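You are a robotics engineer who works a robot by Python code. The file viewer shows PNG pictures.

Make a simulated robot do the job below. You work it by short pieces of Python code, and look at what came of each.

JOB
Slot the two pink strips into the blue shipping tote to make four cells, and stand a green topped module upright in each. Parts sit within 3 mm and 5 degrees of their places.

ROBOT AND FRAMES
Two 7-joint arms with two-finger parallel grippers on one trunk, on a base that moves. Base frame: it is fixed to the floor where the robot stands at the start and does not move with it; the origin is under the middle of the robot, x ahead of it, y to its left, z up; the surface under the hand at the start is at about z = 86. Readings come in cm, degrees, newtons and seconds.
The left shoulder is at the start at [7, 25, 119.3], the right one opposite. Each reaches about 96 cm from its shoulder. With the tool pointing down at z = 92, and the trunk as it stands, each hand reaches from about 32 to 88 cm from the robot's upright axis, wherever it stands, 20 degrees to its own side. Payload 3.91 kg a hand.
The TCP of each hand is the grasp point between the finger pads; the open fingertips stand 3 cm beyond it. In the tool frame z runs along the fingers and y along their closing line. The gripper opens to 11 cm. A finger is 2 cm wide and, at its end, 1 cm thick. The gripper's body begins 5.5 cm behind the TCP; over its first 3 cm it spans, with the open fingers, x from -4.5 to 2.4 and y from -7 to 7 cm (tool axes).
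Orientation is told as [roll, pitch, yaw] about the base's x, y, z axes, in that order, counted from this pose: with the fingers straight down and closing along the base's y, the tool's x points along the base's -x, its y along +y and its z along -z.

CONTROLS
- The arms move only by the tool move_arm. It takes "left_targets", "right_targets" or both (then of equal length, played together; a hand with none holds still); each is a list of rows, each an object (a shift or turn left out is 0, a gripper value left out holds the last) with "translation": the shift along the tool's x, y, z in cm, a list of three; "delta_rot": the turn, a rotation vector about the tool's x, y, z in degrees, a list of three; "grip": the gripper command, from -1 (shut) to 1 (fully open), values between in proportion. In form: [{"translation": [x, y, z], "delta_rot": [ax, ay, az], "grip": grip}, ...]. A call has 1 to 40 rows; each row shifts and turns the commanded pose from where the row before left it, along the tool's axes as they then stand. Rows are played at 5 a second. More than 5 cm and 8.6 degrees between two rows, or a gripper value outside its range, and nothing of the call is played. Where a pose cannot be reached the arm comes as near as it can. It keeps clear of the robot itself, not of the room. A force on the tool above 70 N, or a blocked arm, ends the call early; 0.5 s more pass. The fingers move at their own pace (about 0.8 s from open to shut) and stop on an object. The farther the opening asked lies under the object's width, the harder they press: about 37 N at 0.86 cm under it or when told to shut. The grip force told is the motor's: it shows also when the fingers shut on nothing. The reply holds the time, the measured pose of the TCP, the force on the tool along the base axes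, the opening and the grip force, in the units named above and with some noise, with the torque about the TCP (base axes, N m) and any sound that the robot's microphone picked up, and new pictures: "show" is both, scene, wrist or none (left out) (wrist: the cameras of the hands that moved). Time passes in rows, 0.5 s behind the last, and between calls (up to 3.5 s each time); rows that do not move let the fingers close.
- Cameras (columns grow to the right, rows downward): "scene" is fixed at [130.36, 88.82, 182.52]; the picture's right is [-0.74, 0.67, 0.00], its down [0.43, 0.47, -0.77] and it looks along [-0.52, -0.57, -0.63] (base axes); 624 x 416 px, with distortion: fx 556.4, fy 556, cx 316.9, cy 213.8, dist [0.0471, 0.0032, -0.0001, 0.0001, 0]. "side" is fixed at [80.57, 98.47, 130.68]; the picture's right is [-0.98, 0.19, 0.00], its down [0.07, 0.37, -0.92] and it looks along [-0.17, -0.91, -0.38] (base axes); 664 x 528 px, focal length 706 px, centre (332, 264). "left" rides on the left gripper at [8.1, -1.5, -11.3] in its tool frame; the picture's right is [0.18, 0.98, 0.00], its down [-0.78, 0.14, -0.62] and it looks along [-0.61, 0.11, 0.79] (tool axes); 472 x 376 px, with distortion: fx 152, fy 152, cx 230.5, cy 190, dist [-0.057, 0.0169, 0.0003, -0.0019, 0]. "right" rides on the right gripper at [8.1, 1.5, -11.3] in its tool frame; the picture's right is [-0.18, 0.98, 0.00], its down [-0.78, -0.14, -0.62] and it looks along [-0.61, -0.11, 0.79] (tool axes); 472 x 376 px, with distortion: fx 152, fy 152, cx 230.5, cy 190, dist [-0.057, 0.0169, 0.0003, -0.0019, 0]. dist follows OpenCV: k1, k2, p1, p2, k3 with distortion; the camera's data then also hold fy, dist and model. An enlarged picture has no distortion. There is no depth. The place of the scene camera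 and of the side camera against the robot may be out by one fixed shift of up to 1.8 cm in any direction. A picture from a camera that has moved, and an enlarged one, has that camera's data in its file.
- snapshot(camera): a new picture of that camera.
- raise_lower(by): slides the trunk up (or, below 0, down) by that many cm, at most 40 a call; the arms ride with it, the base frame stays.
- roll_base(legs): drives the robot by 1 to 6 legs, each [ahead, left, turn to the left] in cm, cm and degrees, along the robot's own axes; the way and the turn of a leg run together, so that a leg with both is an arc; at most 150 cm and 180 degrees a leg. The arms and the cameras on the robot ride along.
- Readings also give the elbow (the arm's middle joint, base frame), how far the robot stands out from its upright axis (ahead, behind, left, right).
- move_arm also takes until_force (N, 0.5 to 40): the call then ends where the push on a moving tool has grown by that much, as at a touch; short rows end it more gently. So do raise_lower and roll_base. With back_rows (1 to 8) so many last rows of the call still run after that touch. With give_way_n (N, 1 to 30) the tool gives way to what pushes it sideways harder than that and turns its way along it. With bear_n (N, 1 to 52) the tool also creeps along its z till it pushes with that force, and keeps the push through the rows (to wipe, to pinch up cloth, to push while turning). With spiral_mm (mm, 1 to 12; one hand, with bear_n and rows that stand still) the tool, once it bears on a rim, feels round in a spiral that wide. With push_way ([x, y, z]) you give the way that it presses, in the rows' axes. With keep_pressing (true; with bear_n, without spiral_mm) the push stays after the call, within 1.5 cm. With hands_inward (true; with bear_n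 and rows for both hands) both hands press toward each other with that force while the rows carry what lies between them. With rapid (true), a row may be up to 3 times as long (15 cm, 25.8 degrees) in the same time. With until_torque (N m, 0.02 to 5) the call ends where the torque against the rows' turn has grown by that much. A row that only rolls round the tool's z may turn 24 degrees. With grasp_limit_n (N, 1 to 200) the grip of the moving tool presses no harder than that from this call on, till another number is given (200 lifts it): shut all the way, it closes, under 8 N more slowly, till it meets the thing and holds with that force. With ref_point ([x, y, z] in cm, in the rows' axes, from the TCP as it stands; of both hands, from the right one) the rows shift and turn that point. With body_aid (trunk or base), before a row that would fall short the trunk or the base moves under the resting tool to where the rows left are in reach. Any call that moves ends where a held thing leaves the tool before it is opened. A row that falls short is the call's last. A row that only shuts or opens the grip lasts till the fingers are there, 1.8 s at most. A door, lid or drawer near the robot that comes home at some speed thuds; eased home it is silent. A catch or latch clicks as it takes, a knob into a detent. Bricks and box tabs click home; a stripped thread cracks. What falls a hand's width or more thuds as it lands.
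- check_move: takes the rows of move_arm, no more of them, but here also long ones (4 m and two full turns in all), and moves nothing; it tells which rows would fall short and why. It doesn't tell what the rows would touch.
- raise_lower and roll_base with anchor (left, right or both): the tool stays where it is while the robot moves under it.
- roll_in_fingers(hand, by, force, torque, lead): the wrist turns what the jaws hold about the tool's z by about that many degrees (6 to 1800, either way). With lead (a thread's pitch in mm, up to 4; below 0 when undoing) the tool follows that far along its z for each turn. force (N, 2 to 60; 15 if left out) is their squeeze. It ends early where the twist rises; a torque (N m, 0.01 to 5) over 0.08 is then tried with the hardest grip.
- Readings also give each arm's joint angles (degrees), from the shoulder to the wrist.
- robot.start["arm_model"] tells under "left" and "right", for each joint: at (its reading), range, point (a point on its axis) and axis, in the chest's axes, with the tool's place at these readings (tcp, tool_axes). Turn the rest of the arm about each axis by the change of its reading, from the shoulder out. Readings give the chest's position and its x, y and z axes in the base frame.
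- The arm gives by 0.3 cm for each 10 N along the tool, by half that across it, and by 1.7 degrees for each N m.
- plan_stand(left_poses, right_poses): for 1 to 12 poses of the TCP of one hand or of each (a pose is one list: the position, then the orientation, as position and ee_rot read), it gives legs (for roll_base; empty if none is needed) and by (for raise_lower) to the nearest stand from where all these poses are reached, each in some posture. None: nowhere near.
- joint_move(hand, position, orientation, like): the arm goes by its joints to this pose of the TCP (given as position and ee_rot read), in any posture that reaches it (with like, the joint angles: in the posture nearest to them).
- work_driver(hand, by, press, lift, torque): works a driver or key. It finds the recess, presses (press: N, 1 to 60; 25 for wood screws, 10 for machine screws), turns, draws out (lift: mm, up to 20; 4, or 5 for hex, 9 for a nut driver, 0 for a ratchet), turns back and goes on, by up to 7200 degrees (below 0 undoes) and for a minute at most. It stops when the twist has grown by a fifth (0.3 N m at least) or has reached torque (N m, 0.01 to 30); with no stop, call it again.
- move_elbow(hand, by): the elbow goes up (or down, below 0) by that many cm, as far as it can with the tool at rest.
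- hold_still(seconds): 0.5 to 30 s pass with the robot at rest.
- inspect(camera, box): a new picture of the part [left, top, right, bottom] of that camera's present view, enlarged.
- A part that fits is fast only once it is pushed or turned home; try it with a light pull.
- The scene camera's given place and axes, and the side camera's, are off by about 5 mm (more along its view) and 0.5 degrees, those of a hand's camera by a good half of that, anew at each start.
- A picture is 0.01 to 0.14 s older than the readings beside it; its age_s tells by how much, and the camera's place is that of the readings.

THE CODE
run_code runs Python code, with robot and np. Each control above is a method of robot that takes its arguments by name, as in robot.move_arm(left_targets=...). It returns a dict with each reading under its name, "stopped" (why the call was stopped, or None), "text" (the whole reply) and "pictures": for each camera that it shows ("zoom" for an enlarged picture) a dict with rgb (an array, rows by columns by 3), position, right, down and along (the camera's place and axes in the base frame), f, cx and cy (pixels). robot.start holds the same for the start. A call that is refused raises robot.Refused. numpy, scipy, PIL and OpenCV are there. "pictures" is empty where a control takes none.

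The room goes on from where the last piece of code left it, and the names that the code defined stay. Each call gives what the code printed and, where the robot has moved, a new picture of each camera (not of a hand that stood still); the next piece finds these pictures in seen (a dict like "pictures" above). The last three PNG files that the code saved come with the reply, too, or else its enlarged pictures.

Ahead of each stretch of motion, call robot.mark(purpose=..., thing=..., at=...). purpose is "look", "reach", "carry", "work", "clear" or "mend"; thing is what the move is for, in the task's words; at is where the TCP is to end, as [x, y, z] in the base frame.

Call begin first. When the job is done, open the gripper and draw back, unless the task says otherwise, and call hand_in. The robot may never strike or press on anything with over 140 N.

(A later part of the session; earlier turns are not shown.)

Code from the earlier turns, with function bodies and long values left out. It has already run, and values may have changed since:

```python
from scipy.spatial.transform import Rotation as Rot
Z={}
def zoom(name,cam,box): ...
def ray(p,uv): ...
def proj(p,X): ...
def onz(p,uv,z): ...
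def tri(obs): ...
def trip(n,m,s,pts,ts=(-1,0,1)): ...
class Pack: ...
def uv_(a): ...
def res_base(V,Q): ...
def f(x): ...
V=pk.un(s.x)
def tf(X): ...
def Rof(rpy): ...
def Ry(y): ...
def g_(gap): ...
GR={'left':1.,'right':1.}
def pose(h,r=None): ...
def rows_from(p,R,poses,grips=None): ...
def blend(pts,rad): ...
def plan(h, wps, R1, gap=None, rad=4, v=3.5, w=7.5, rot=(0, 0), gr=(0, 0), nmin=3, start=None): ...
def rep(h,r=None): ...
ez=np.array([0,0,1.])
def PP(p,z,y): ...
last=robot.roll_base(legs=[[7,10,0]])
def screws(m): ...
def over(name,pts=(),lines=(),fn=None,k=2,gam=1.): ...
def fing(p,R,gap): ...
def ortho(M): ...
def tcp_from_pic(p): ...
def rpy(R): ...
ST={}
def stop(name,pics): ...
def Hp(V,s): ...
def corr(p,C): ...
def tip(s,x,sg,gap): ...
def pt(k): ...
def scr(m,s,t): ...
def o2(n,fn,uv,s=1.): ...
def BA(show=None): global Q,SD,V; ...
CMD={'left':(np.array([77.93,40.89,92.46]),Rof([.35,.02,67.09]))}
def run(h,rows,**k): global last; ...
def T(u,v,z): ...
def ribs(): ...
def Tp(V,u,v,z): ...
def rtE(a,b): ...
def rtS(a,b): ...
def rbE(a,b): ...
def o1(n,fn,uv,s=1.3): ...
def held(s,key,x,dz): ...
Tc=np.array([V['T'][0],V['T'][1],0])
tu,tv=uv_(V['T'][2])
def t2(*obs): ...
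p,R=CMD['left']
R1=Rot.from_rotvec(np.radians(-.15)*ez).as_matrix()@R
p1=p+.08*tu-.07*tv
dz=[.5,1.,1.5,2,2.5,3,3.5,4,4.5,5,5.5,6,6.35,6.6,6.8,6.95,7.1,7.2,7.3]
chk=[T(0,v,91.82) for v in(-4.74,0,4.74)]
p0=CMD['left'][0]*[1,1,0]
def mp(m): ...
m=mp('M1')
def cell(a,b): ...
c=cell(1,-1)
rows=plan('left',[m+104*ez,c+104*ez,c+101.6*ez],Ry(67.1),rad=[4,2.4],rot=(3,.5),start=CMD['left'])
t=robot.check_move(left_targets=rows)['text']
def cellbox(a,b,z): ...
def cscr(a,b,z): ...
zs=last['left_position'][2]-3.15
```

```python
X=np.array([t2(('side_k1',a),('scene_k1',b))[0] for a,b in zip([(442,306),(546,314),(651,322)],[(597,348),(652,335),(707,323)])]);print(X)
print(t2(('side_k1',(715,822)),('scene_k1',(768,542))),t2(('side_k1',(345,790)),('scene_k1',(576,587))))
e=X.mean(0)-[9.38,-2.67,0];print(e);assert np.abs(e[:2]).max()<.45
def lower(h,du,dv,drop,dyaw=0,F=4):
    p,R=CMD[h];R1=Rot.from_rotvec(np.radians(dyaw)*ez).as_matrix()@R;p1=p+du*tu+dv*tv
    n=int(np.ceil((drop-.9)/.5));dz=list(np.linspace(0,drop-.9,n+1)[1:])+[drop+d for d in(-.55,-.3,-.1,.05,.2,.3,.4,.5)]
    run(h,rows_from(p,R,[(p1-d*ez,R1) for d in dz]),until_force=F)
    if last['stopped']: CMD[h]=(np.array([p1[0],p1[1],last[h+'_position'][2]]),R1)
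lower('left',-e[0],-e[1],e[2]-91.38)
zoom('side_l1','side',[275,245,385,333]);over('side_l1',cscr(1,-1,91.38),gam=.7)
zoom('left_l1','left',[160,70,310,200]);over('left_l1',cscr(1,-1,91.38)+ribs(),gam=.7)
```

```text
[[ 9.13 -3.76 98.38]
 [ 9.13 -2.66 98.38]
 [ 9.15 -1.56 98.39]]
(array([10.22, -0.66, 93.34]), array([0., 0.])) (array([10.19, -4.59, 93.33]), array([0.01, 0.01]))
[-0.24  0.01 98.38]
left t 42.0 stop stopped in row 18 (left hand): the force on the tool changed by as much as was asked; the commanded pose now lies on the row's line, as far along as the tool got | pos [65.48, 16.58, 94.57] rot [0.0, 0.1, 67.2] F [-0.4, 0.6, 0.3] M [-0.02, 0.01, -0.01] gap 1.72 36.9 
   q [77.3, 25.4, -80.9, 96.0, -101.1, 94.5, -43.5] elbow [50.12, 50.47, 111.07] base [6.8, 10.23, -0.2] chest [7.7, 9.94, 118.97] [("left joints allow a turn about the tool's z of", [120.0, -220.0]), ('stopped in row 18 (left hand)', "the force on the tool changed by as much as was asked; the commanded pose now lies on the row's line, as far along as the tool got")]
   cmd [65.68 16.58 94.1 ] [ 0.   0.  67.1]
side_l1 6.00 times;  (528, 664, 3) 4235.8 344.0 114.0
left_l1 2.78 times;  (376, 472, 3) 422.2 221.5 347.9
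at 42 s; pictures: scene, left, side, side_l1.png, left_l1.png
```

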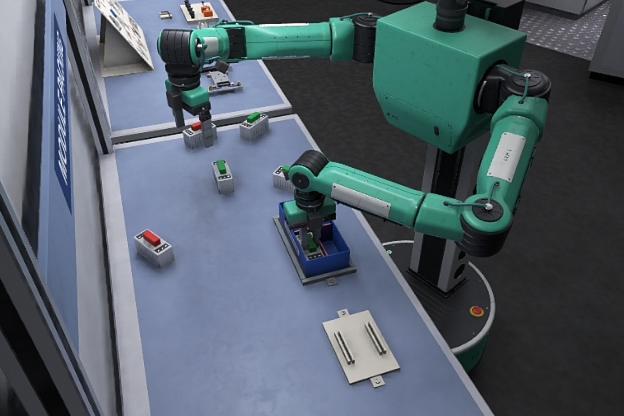

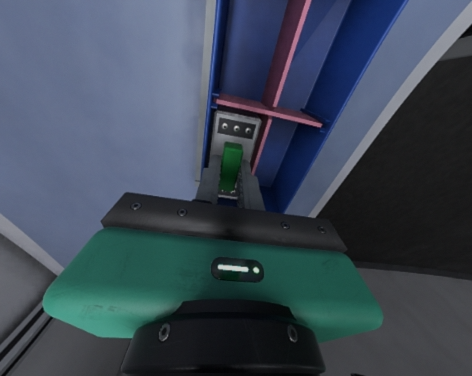

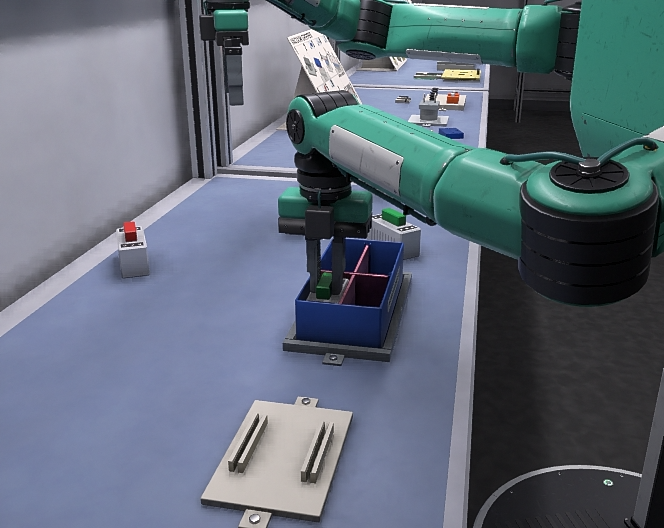

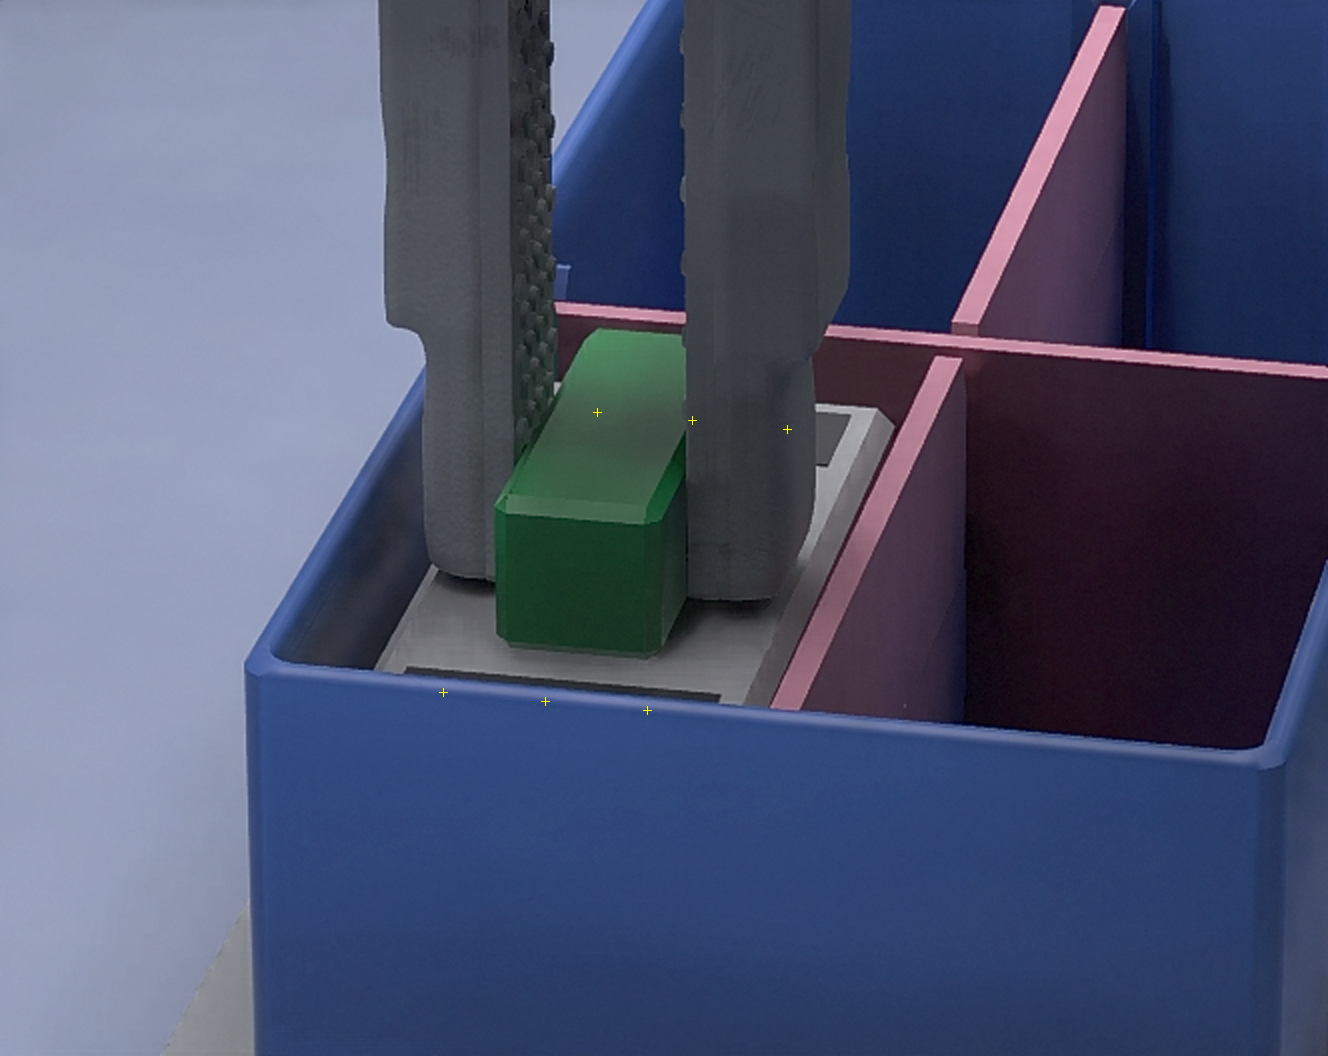

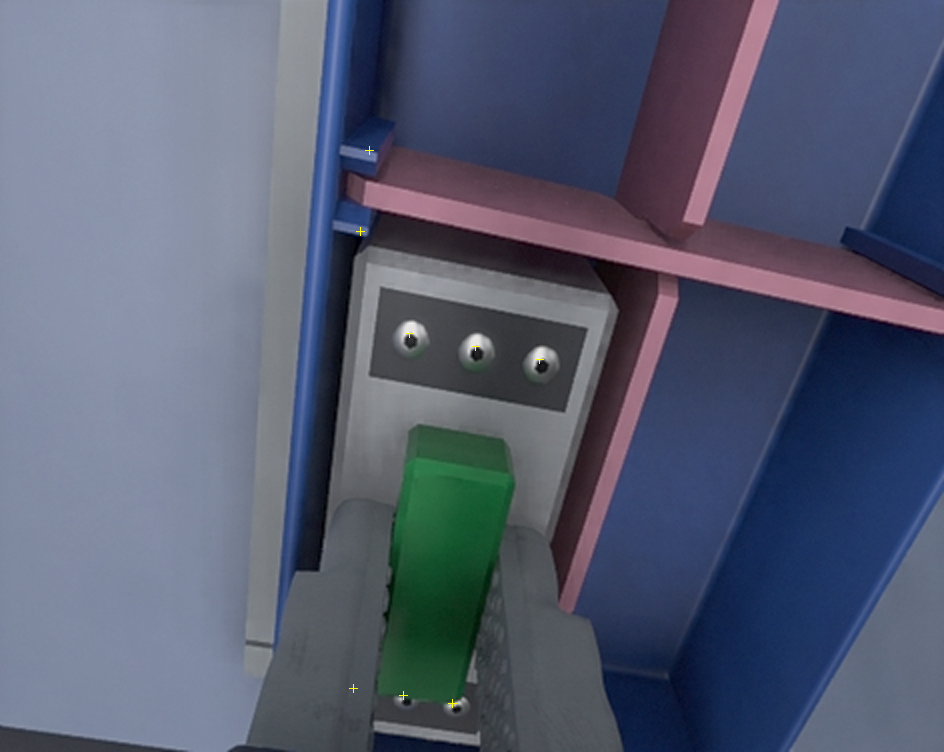

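```python
def run2(rl,rr,**k):
    global last
    n=max(len(rl),len(rr));rl=rl+[{}]*(n-len(rl));rr=rr+[{}]*(n-len(rr))
    t=robot.check_move(left_targets=rl,right_targets=rr)['text'];print(n,t);assert 'every row' in t
    last=robot.move_arm(left_targets=rl,right_targets=rr,**k)
    for h,rows in(('left',rl),('right',rr)):
        p,R=CMD[h]
        for r in rows:
            if 'grip' in r: GR[h]=r['grip']
            p=p+R@np.array(r.get('translation',[0,0,0.]));R=R@Rot.from_rotvec(np.radians(r.get('delta_rot',[0,0,0.]))).as_matrix()
        CMD[h]=pose(h) if last['stopped'] else (p,R);rep(h);print('   cmd',p,rpy(R))
print(last['right_position'],last['right_ee_rot'])
CMD['right']=(np.array([74.54,-14.52,114.62]),Rof([.05,.05,.18]))
p0=CMD['left'][0]*[1,1,0];m=mp('M2')
rl=plan('left',[p0+104*ez,[53,48,110]],Ry(67),gap=6,rad=5,rot=(5,0),gr=(7,0),start=CMD['left'])
rr=plan('right',[m+102*ez,m+94.5*ez],Ry(V['M2'][2]-180),gap=3.8,rad=4,rot=(0,4),gr=(0,4),start=CMD['right'])
robot.mark(purpose='clear',thing='green topped module',at=[53,48,110])
run('left',[{'grip':g_(2.4)}])
robot.mark(purpose='reach',thing='second green topped module',at=[float(m[0]),float(m[1]),94.5])
run2(rl,rr)
zoom('right_m1','right',[160,70,310,200]);stop('r2',['right_m1']);over('right_m1',screws('M2'));print(ST['r2'][0],rpy(ST['r2'][1]))
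zoom('side_m1','side',[340,180,450,268]);over('side_m1',screws('M2'),gam=.7)
zoom('scene_m1','scene',[260,205,364,274]);over('scene_m1',cscr(1,-1,91.38),gam=.7)
```

```text
[74.5, -14.67, 114.62] [0.1, 0.0, 0.2]
left t 42.5 stop None | pos [65.53, 16.61, 94.58] rot [0.1, 0.1, 67.2] F [0.2, -0.1, 1.0] M [-0.01, -0.04, -0.01] gap 2.42 0.1 
   q [77.3, 25.4, -80.9, 95.9, -101.0, 94.6, -43.6] elbow [50.2, 50.72, 111.51] base [6.8, 10.23, -0.2] chest [7.71, 9.94, 118.98] [('left_mean force', [-0.26, -0.03, 0.1]), ('right_mean force', [-0.11, 0.63, -0.09]), ("left joints allow a turn about the tool's z of", [120.0, -220.0])]
   cmd [65.68 16.58 94.57] [ 0.   0.  67.1]
15 every row is in reach
left t 46.5 stop None | pos [53.22, 48.13, 110.01] rot [0.1, 0.1, 67.2] F [0.0, 0.2, -0.3] M [0.03, 0.0, -0.03] gap 5.9 0.1 
   q [88.0, 73.4, -70.9, 119.7, -81.8, 105.2, -65.6] elbow [27.03, 73.06, 119.24] base [6.8, 10.23, -0.2] chest [7.41, 10.07, 118.95] [("left joints allow a turn about the tool's z of", [100.0, -230.0]), ("right joints allow a turn about the tool's z of", [200.0, -140.0])]
   cmd [ 53.  48. 110.] [ 0.  0. 67.]
right t 46.5 stop None | pos [49.11, -9.62, 94.63] rot [0.1, -0.1, -68.9] F [1.1, 0.7, 0.4] M [0.0, 0.03, 0.0] gap 3.82 0.0 
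   q [80.8, 52.7, -89.3, 131.4, -98.8, 88.7, -32.3] elbow [39.79, -45.55, 114.87] base [6.8, 10.23, -0.2] chest [7.41, 10.07, 118.95] [("left joints allow a turn about the tool's z of", [100.0, -230.0]), ("right joints allow a turn about the tool's z of", [200.0, -140.0])]
   cmd [49.25 -9.56 94.5 ] [  0.     0.   -68.89]
right_m1 2.78 times;  (376, 472, 3) 422.2 221.5 347.9
[49.17 -9.63 94.63] [  0.09  -0.13 -68.78]
side_m1 6.00 times;  (528, 664, 3) 4235.8 -46.0 504.0
scene_m1 6.00 times;  (414, 624, 3) 3337.9 341.4 52.6
at 46 s; pictures: scene, right, left, side, right_m1.png, side_m1.png, scene_m1.png
```

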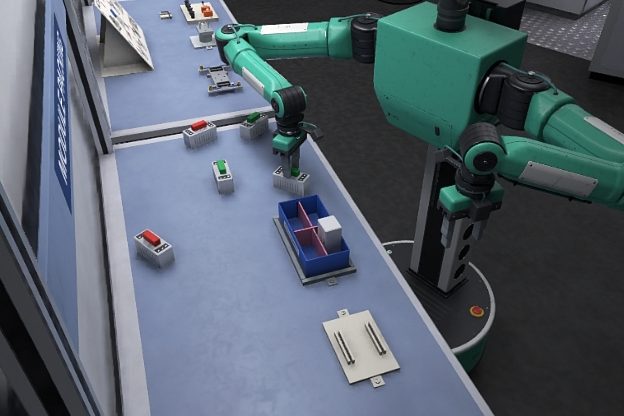

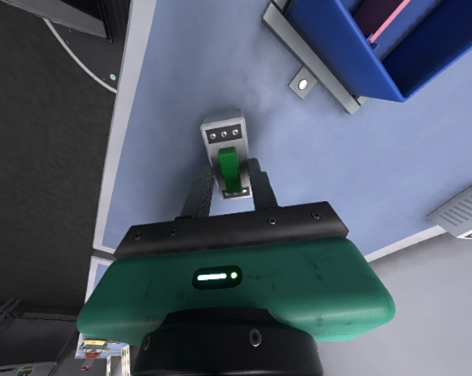

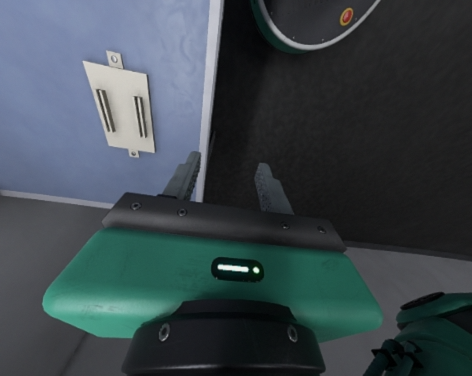

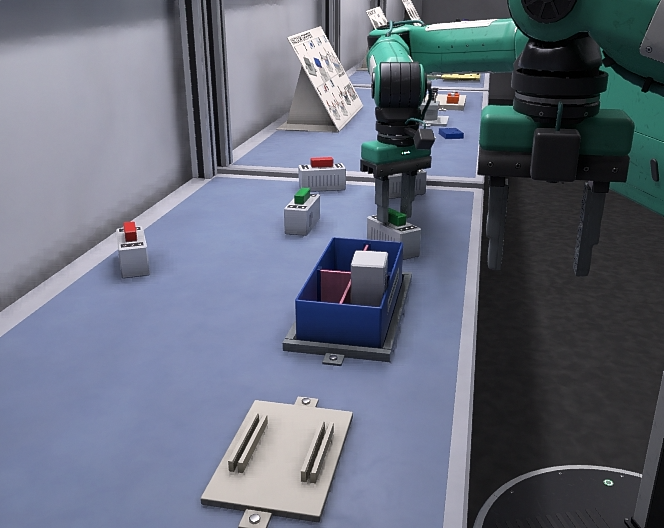

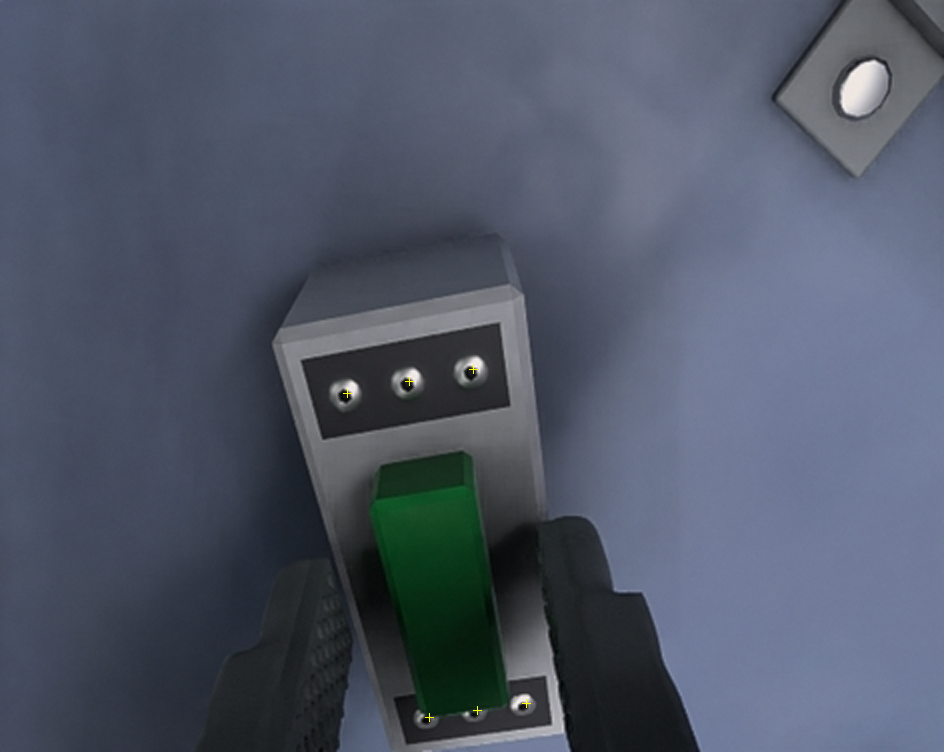

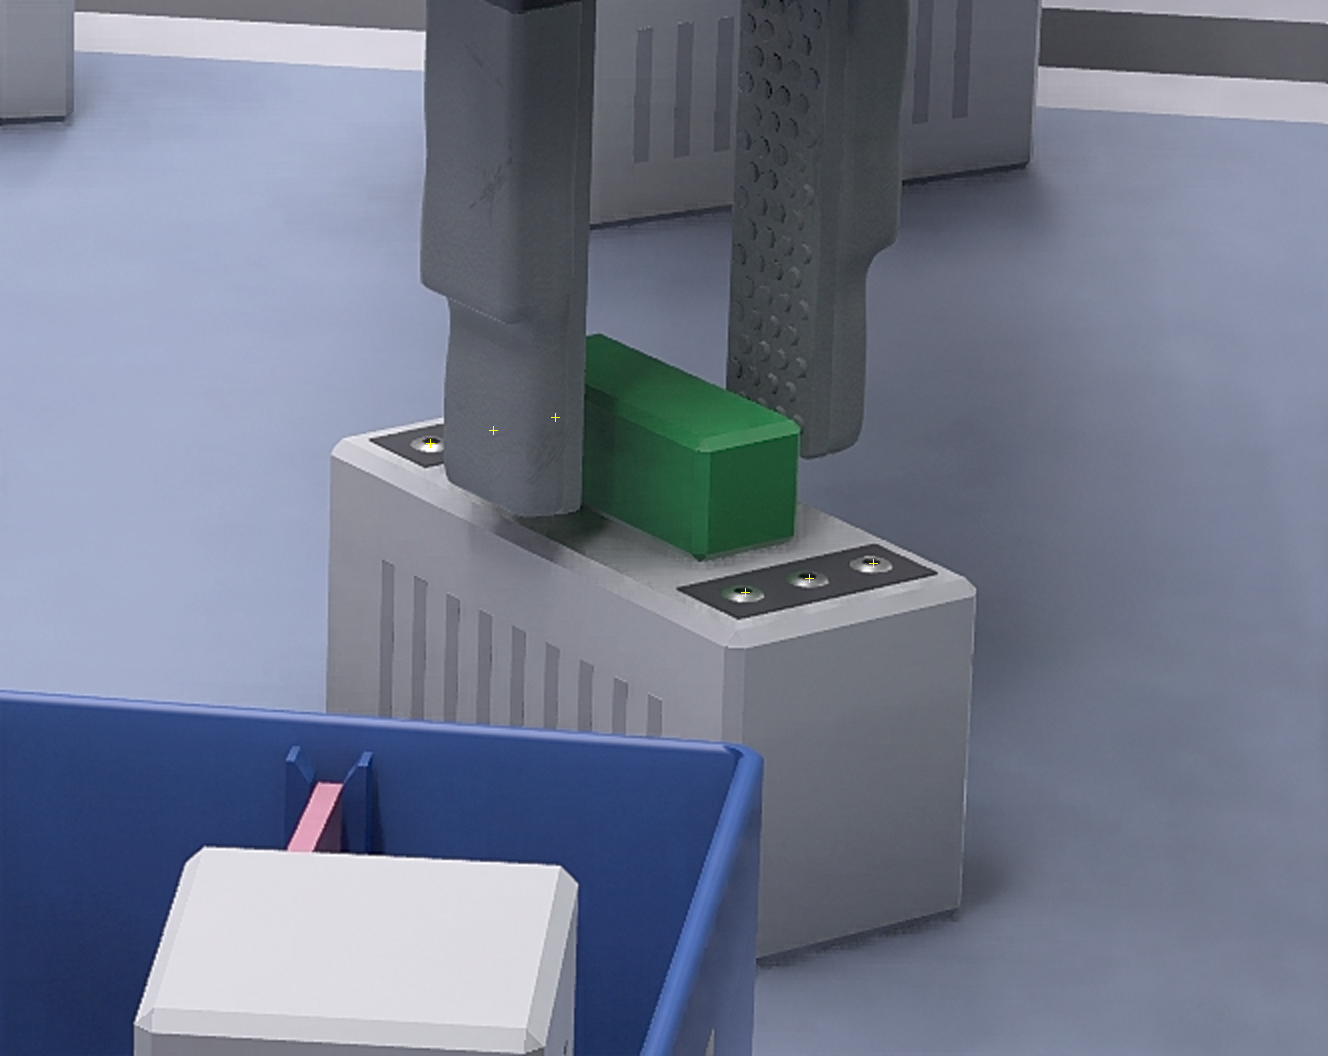

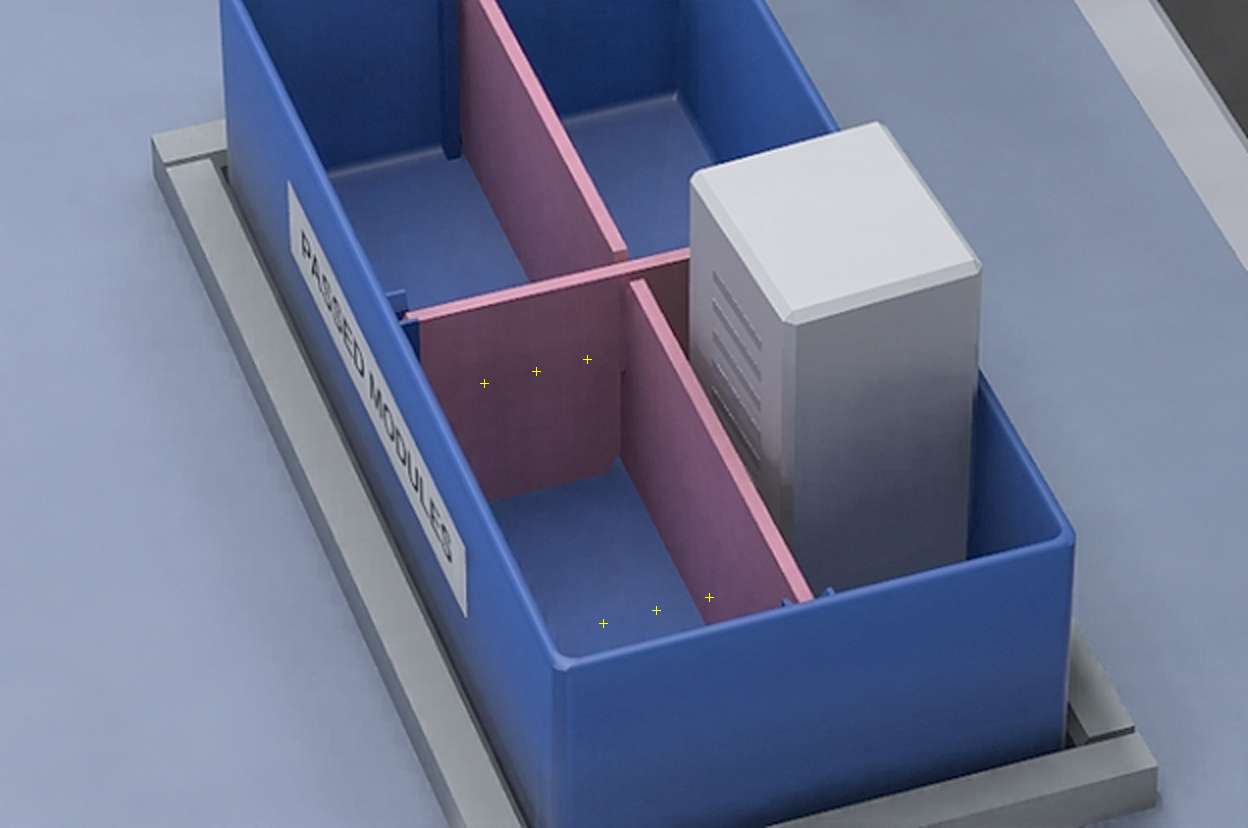

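```python
print('openings sent on the retreat',[round(5.5*(r['grip']+1),2) for r in rl]);print([l for l in last['text'].split('\n') if 'sound' in l or 'heard' in l])
def ribs(): return [rtE(a,b)(V) for a in(-1,1) for b in(-1,1)]+[rtS(a,b)(V) for a in(-1,1) for b in(-1,1)]
zoom('side_n1','side',[295,232,405,320]);over('side_n1',ribs(),gam=.8)
zoom('scene_n1','scene',[260,190,364,259]);over('scene_n1',ribs(),gam=.8)
zoom('right_n1','right',[270,0,472,130]);Z['right_n1']['stop']='r2';over('right_n1',ribs(),gam=.7)
```

```text
openings sent on the retreat [0.0, 0.0, 0.0, 0.29, 0.74, 1.3, 1.93, 2.6, 3.29, 3.97, 4.61, 5.18, 5.65, 5.9, 6.0]
[]
side_n1 6.00 times;  (528, 664, 3) 4235.8 224.0 192.0
scene_n1 5.99 times;  (414, 624, 3) 3333.9 341.4 142.6
right_n1 2.25 times;  (376, 472, 3) 341.9 -90.4 454.2
at 46 s; pictures: side_n1.png, scene_n1.png, right_n1.png
```

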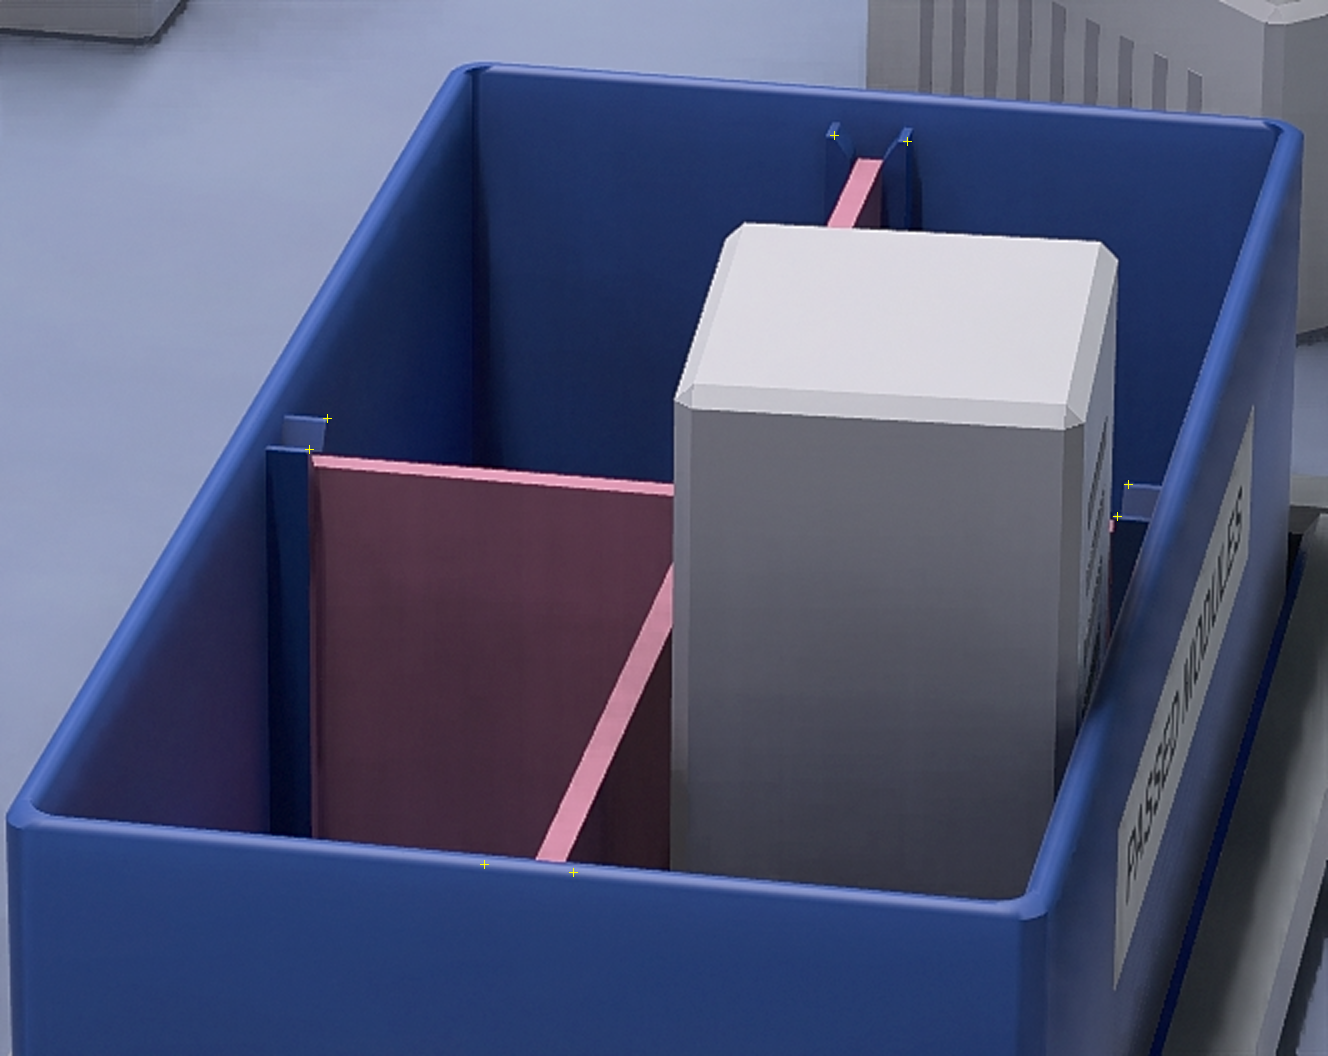

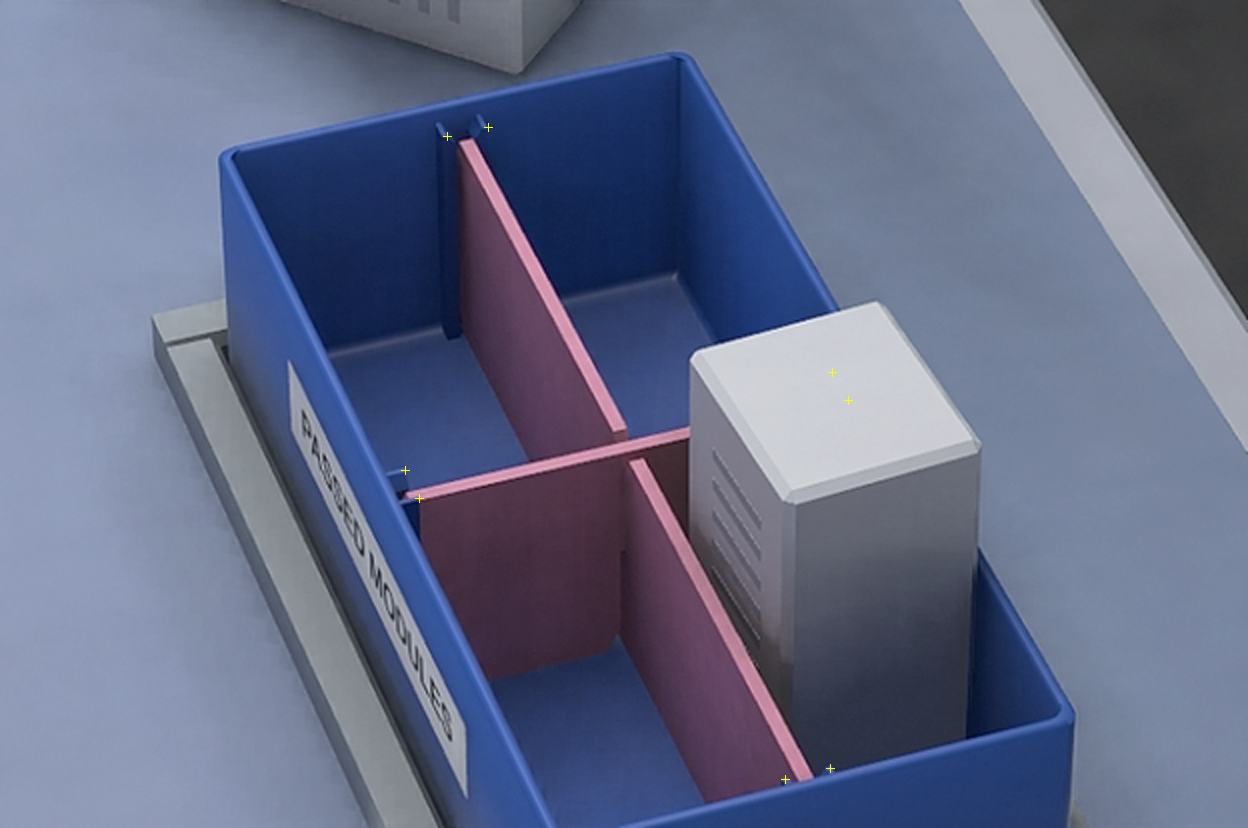

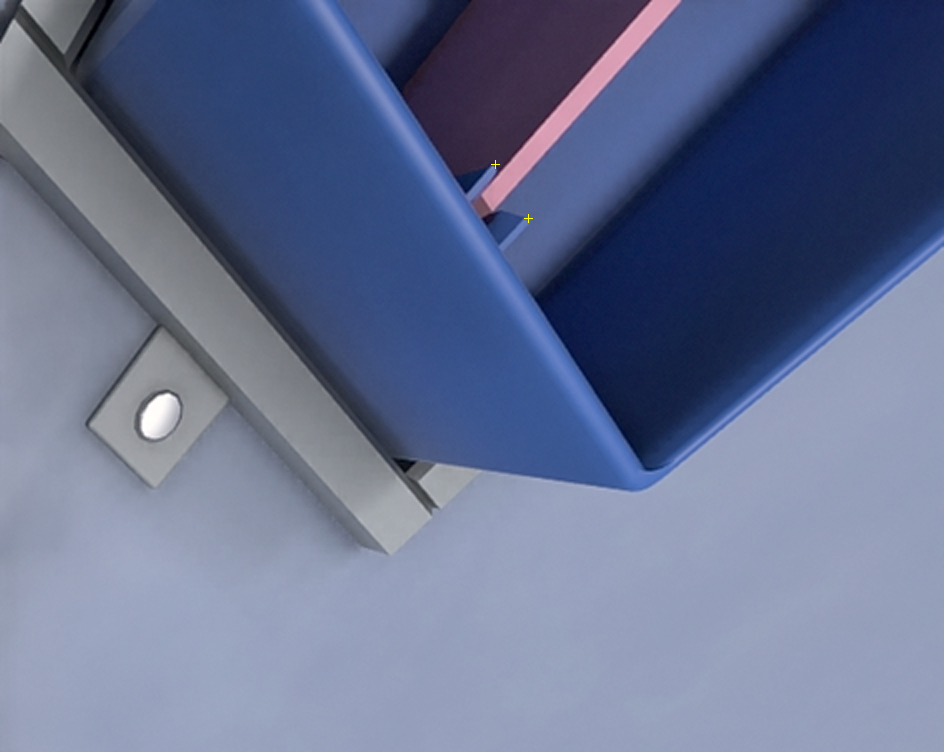

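```python
C4=np.array([t2(('side_n1',a),('scene_n1',b))[0] for a,b in zip([(745,223),(1100,242),(1065,403),(693,383)],[(699,350),(877,302),(973,440),(789,489)])]);print(C4,C4.mean(0))
Tc=Tc-.04*tv
run('right',[{'grip':-1}])
assert 1.2<last['right_finger_gap']<2.2
c=cell(-1,-1)
rows=plan('right',[m+104.5*ez,c+104.5*ez,c+101.9*ez],Ry(-113.05),rad=[3.5,2.4],rot=(3,.5),start=CMD['right'])
t=robot.check_move(right_targets=rows)['text'];print(len(rows),t);assert 'every row' in t
robot.mark(purpose='carry',thing='second green topped module',at=[float(c[0]),float(c[1]),94.9])
run('right',rows)
zs=last['right_position'][2]-3.55
zoom('right_o1','right',[60,0,310,200]);stop('r3',['right_o1']);over('right_o1',cscr(-1,-1,zs)+ribs(),gam=.7);print(tf(ST['r3'][0]),rpy(ST['r3'][1]))
zoom('side_o1','side',[295,195,405,283]);over('side_o1',cscr(-1,-1,zs),gam=.7)
zoom('scene_o1','scene',[250,180,354,249]);over('scene_o1',cscr(-1,-1,zs),gam=.7)
```

```text
[[ 2.34  0.71 96.11]
 [ 2.13  4.61 96.12]
 [ 6.74  4.89 96.13]
 [ 6.86  0.97 96.07]] [ 4.52  2.79 96.11]
right t 47.0 stop None | pos [49.16, -9.66, 94.6] rot [0.0, -0.1, -68.9] F [-0.5, 0.3, 0.3] M [-0.02, 0.03, 0.0] gap 1.78 37.3 
   q [80.8, 52.8, -89.3, 131.4, -98.7, 88.8, -32.3] elbow [39.79, -45.55, 114.87] base [6.8, 10.23, -0.2] chest [7.41, 10.08, 118.95] [('left_mean force', [0.12, 0.23, -0.05]), ('right_mean force', [0.06, -0.34, 0.02]), ("right joints allow a turn about the tool's z of", [200.0, -140.0])]
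   cmd [49.25 -9.56 94.5 ] [  0.     0.   -68.89]
12 every row is in reach
right t 50.6 stop None | pos [61.04, 5.89, 102.08] rot [-0.3, -0.1, -113.0] F [-0.6, 0.1, -1.3] M [-0.01, 0.0, -0.02] gap 1.77 36.7 
   q [90.1, 25.0, -86.7, 103.2, -89.1, 93.3, 11.3] elbow [51.21, -29.98, 119.41] base [6.81, 10.23, -0.2] chest [7.49, 10.14, 118.91] [("right joints allow a turn about the tool's z of", [160.0, -180.0])]
   cmd [ 61.18   5.91 101.9 ] [   0.      0.   -113.05]
right_o1 1.79 times;  (376, 472, 3) 272.1 319.6 357.6
[ -5.66  -2.52 101.89] [  -0.22   -0.2  -112.85]
side_o1 6.00 times;  (528, 664, 3) 4235.8 224.0 414.0
scene_o1 5.99 times;  (414, 624, 3) 3333.9 401.0 202.6
at 51 s; pictures: scene, right, side, right_o1.png, side_o1.png, scene_o1.png
```

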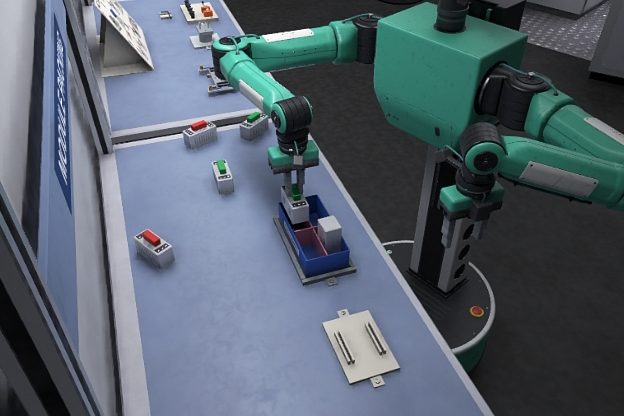

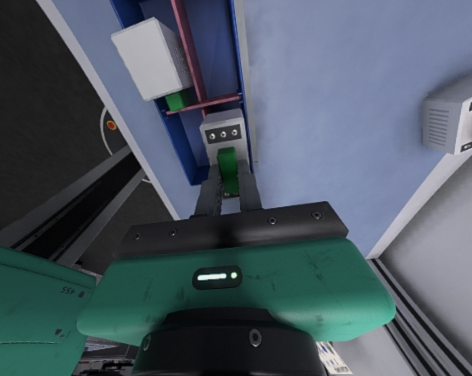

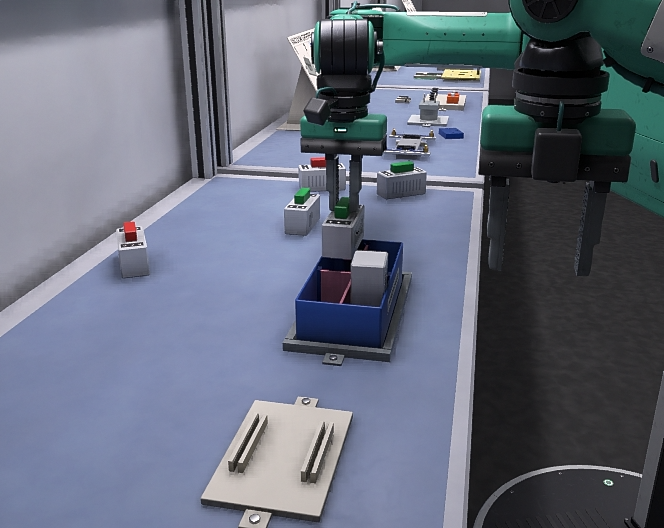

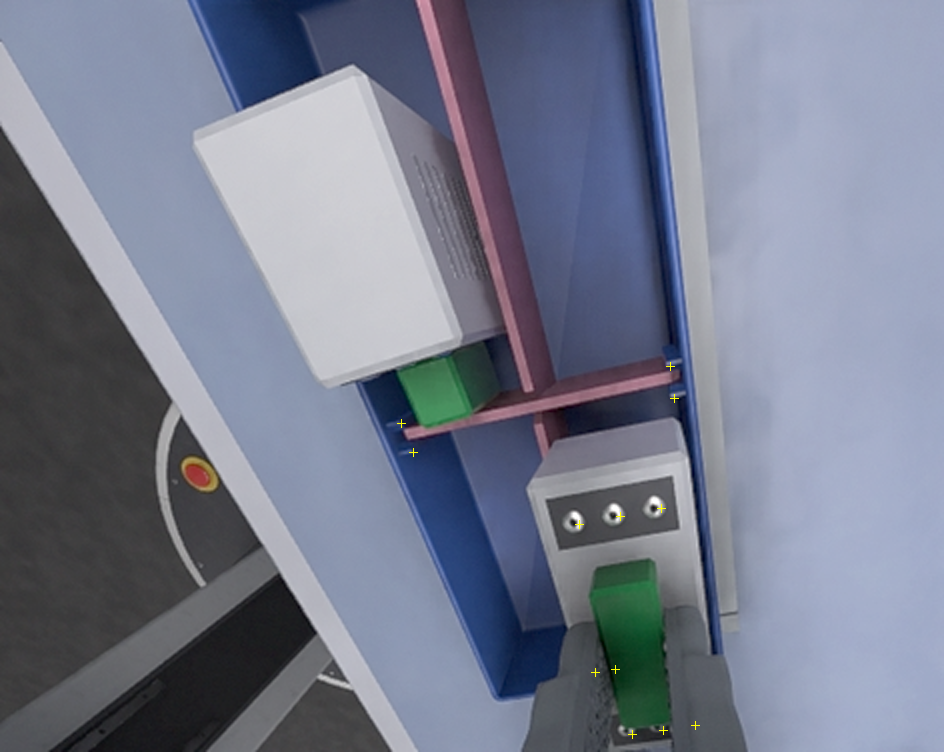

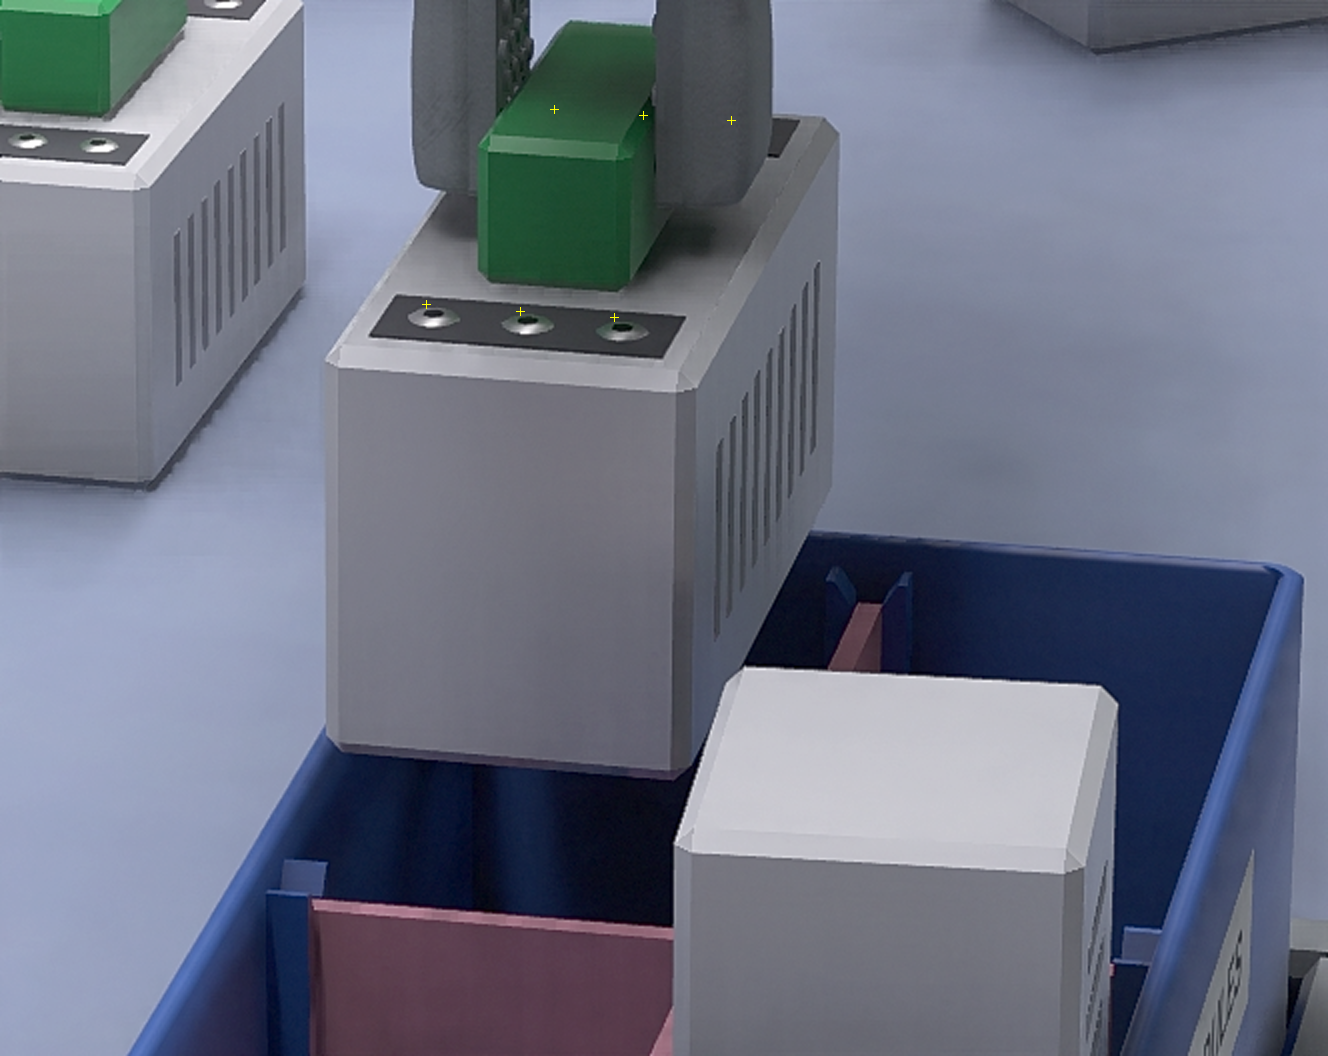

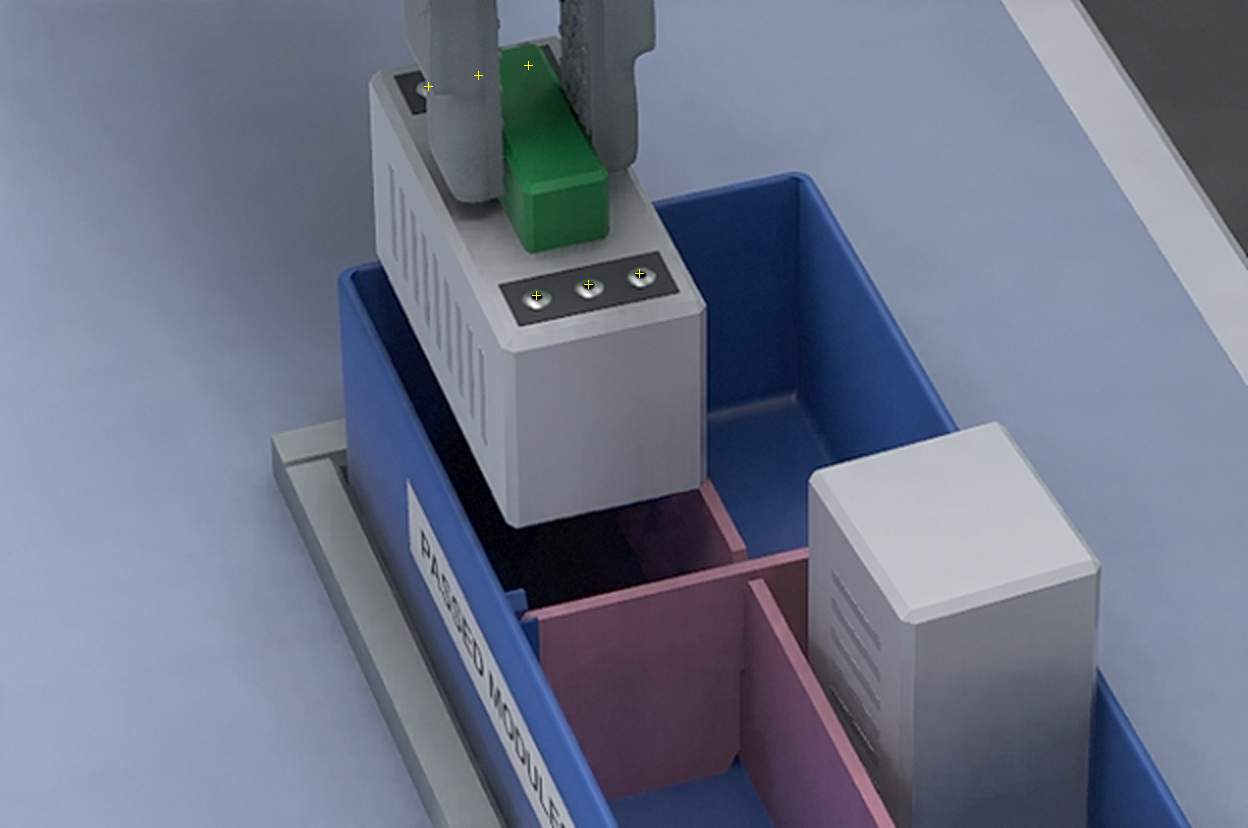

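```python
zoom('right_o2','right',[140,65,230,137]);Z['right_o2']['stop']='r3';over('right_o2',ribs(),gam=.7)
X=np.array([t2(('side_o1',a),('scene_o1',b))[0] for a,b in zip([(434,313),(528,320),(623,327)],[(537,296),(589,285),(641,274)])]);print(X)
e=X.mean(0)-[-5.67+3.71,-2.67,0];print(e);assert np.abs(e[:2]).max()<.35
lower('right',-e[0],-e[1],e[2]-91.38)
zoom('right_p1','right',[60,0,310,200]);stop('r4',['right_p1']);over('right_p1',cscr(-1,-1,91.38)+ribs(),gam=.7)
zoom('scene_p1','scene',[250,185,354,254]);over('scene_p1',cscr(-1,-1,91.38),gam=.7)
```

```text
right_o2 4.89 times;  (376, 472, 3) 743.4 466.6 637.4
[[-2.1  -3.7  98.39]
 [-2.1  -2.6  98.38]
 [-2.09 -1.49 98.38]]
[-0.14  0.07 98.38]
right t 54.7 stop stopped in row 18 (right hand): the force on the tool changed by as much as was asked; the commanded pose now lies on the row's line, as far along as the tool got | pos [61.26, 6.01, 94.98] rot [-0.4, 0.0, -113.0] F [0.6, 0.4, -0.3] M [0.02, -0.01, -0.06] gap 1.77 36.8 
   q [84.6, 24.9, -90.3, 102.5, -95.2, 88.5, 10.7] elbow [51.02, -29.91, 115.53] base [6.81, 10.23, -0.2] chest [7.48, 10.14, 118.91] [("right joints allow a turn about the tool's z of", [160.0, -180.0]), ('stopped in row 18 (right hand)', "the force on the tool changed by as much as was asked; the commanded pose now lies on the row's line, as far along as the tool got")]
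   cmd [61.3   6.01 94.4 ] [   0.      0.   -113.05]
right_p1 1.79 times;  (376, 472, 3) 272.1 319.6 357.6
scene_p1 5.99 times;  (414, 624, 3) 3333.9 401.0 172.6
at 55 s; pictures: scene, right, side, right_o2.png, right_p1.png, scene_p1.png
```

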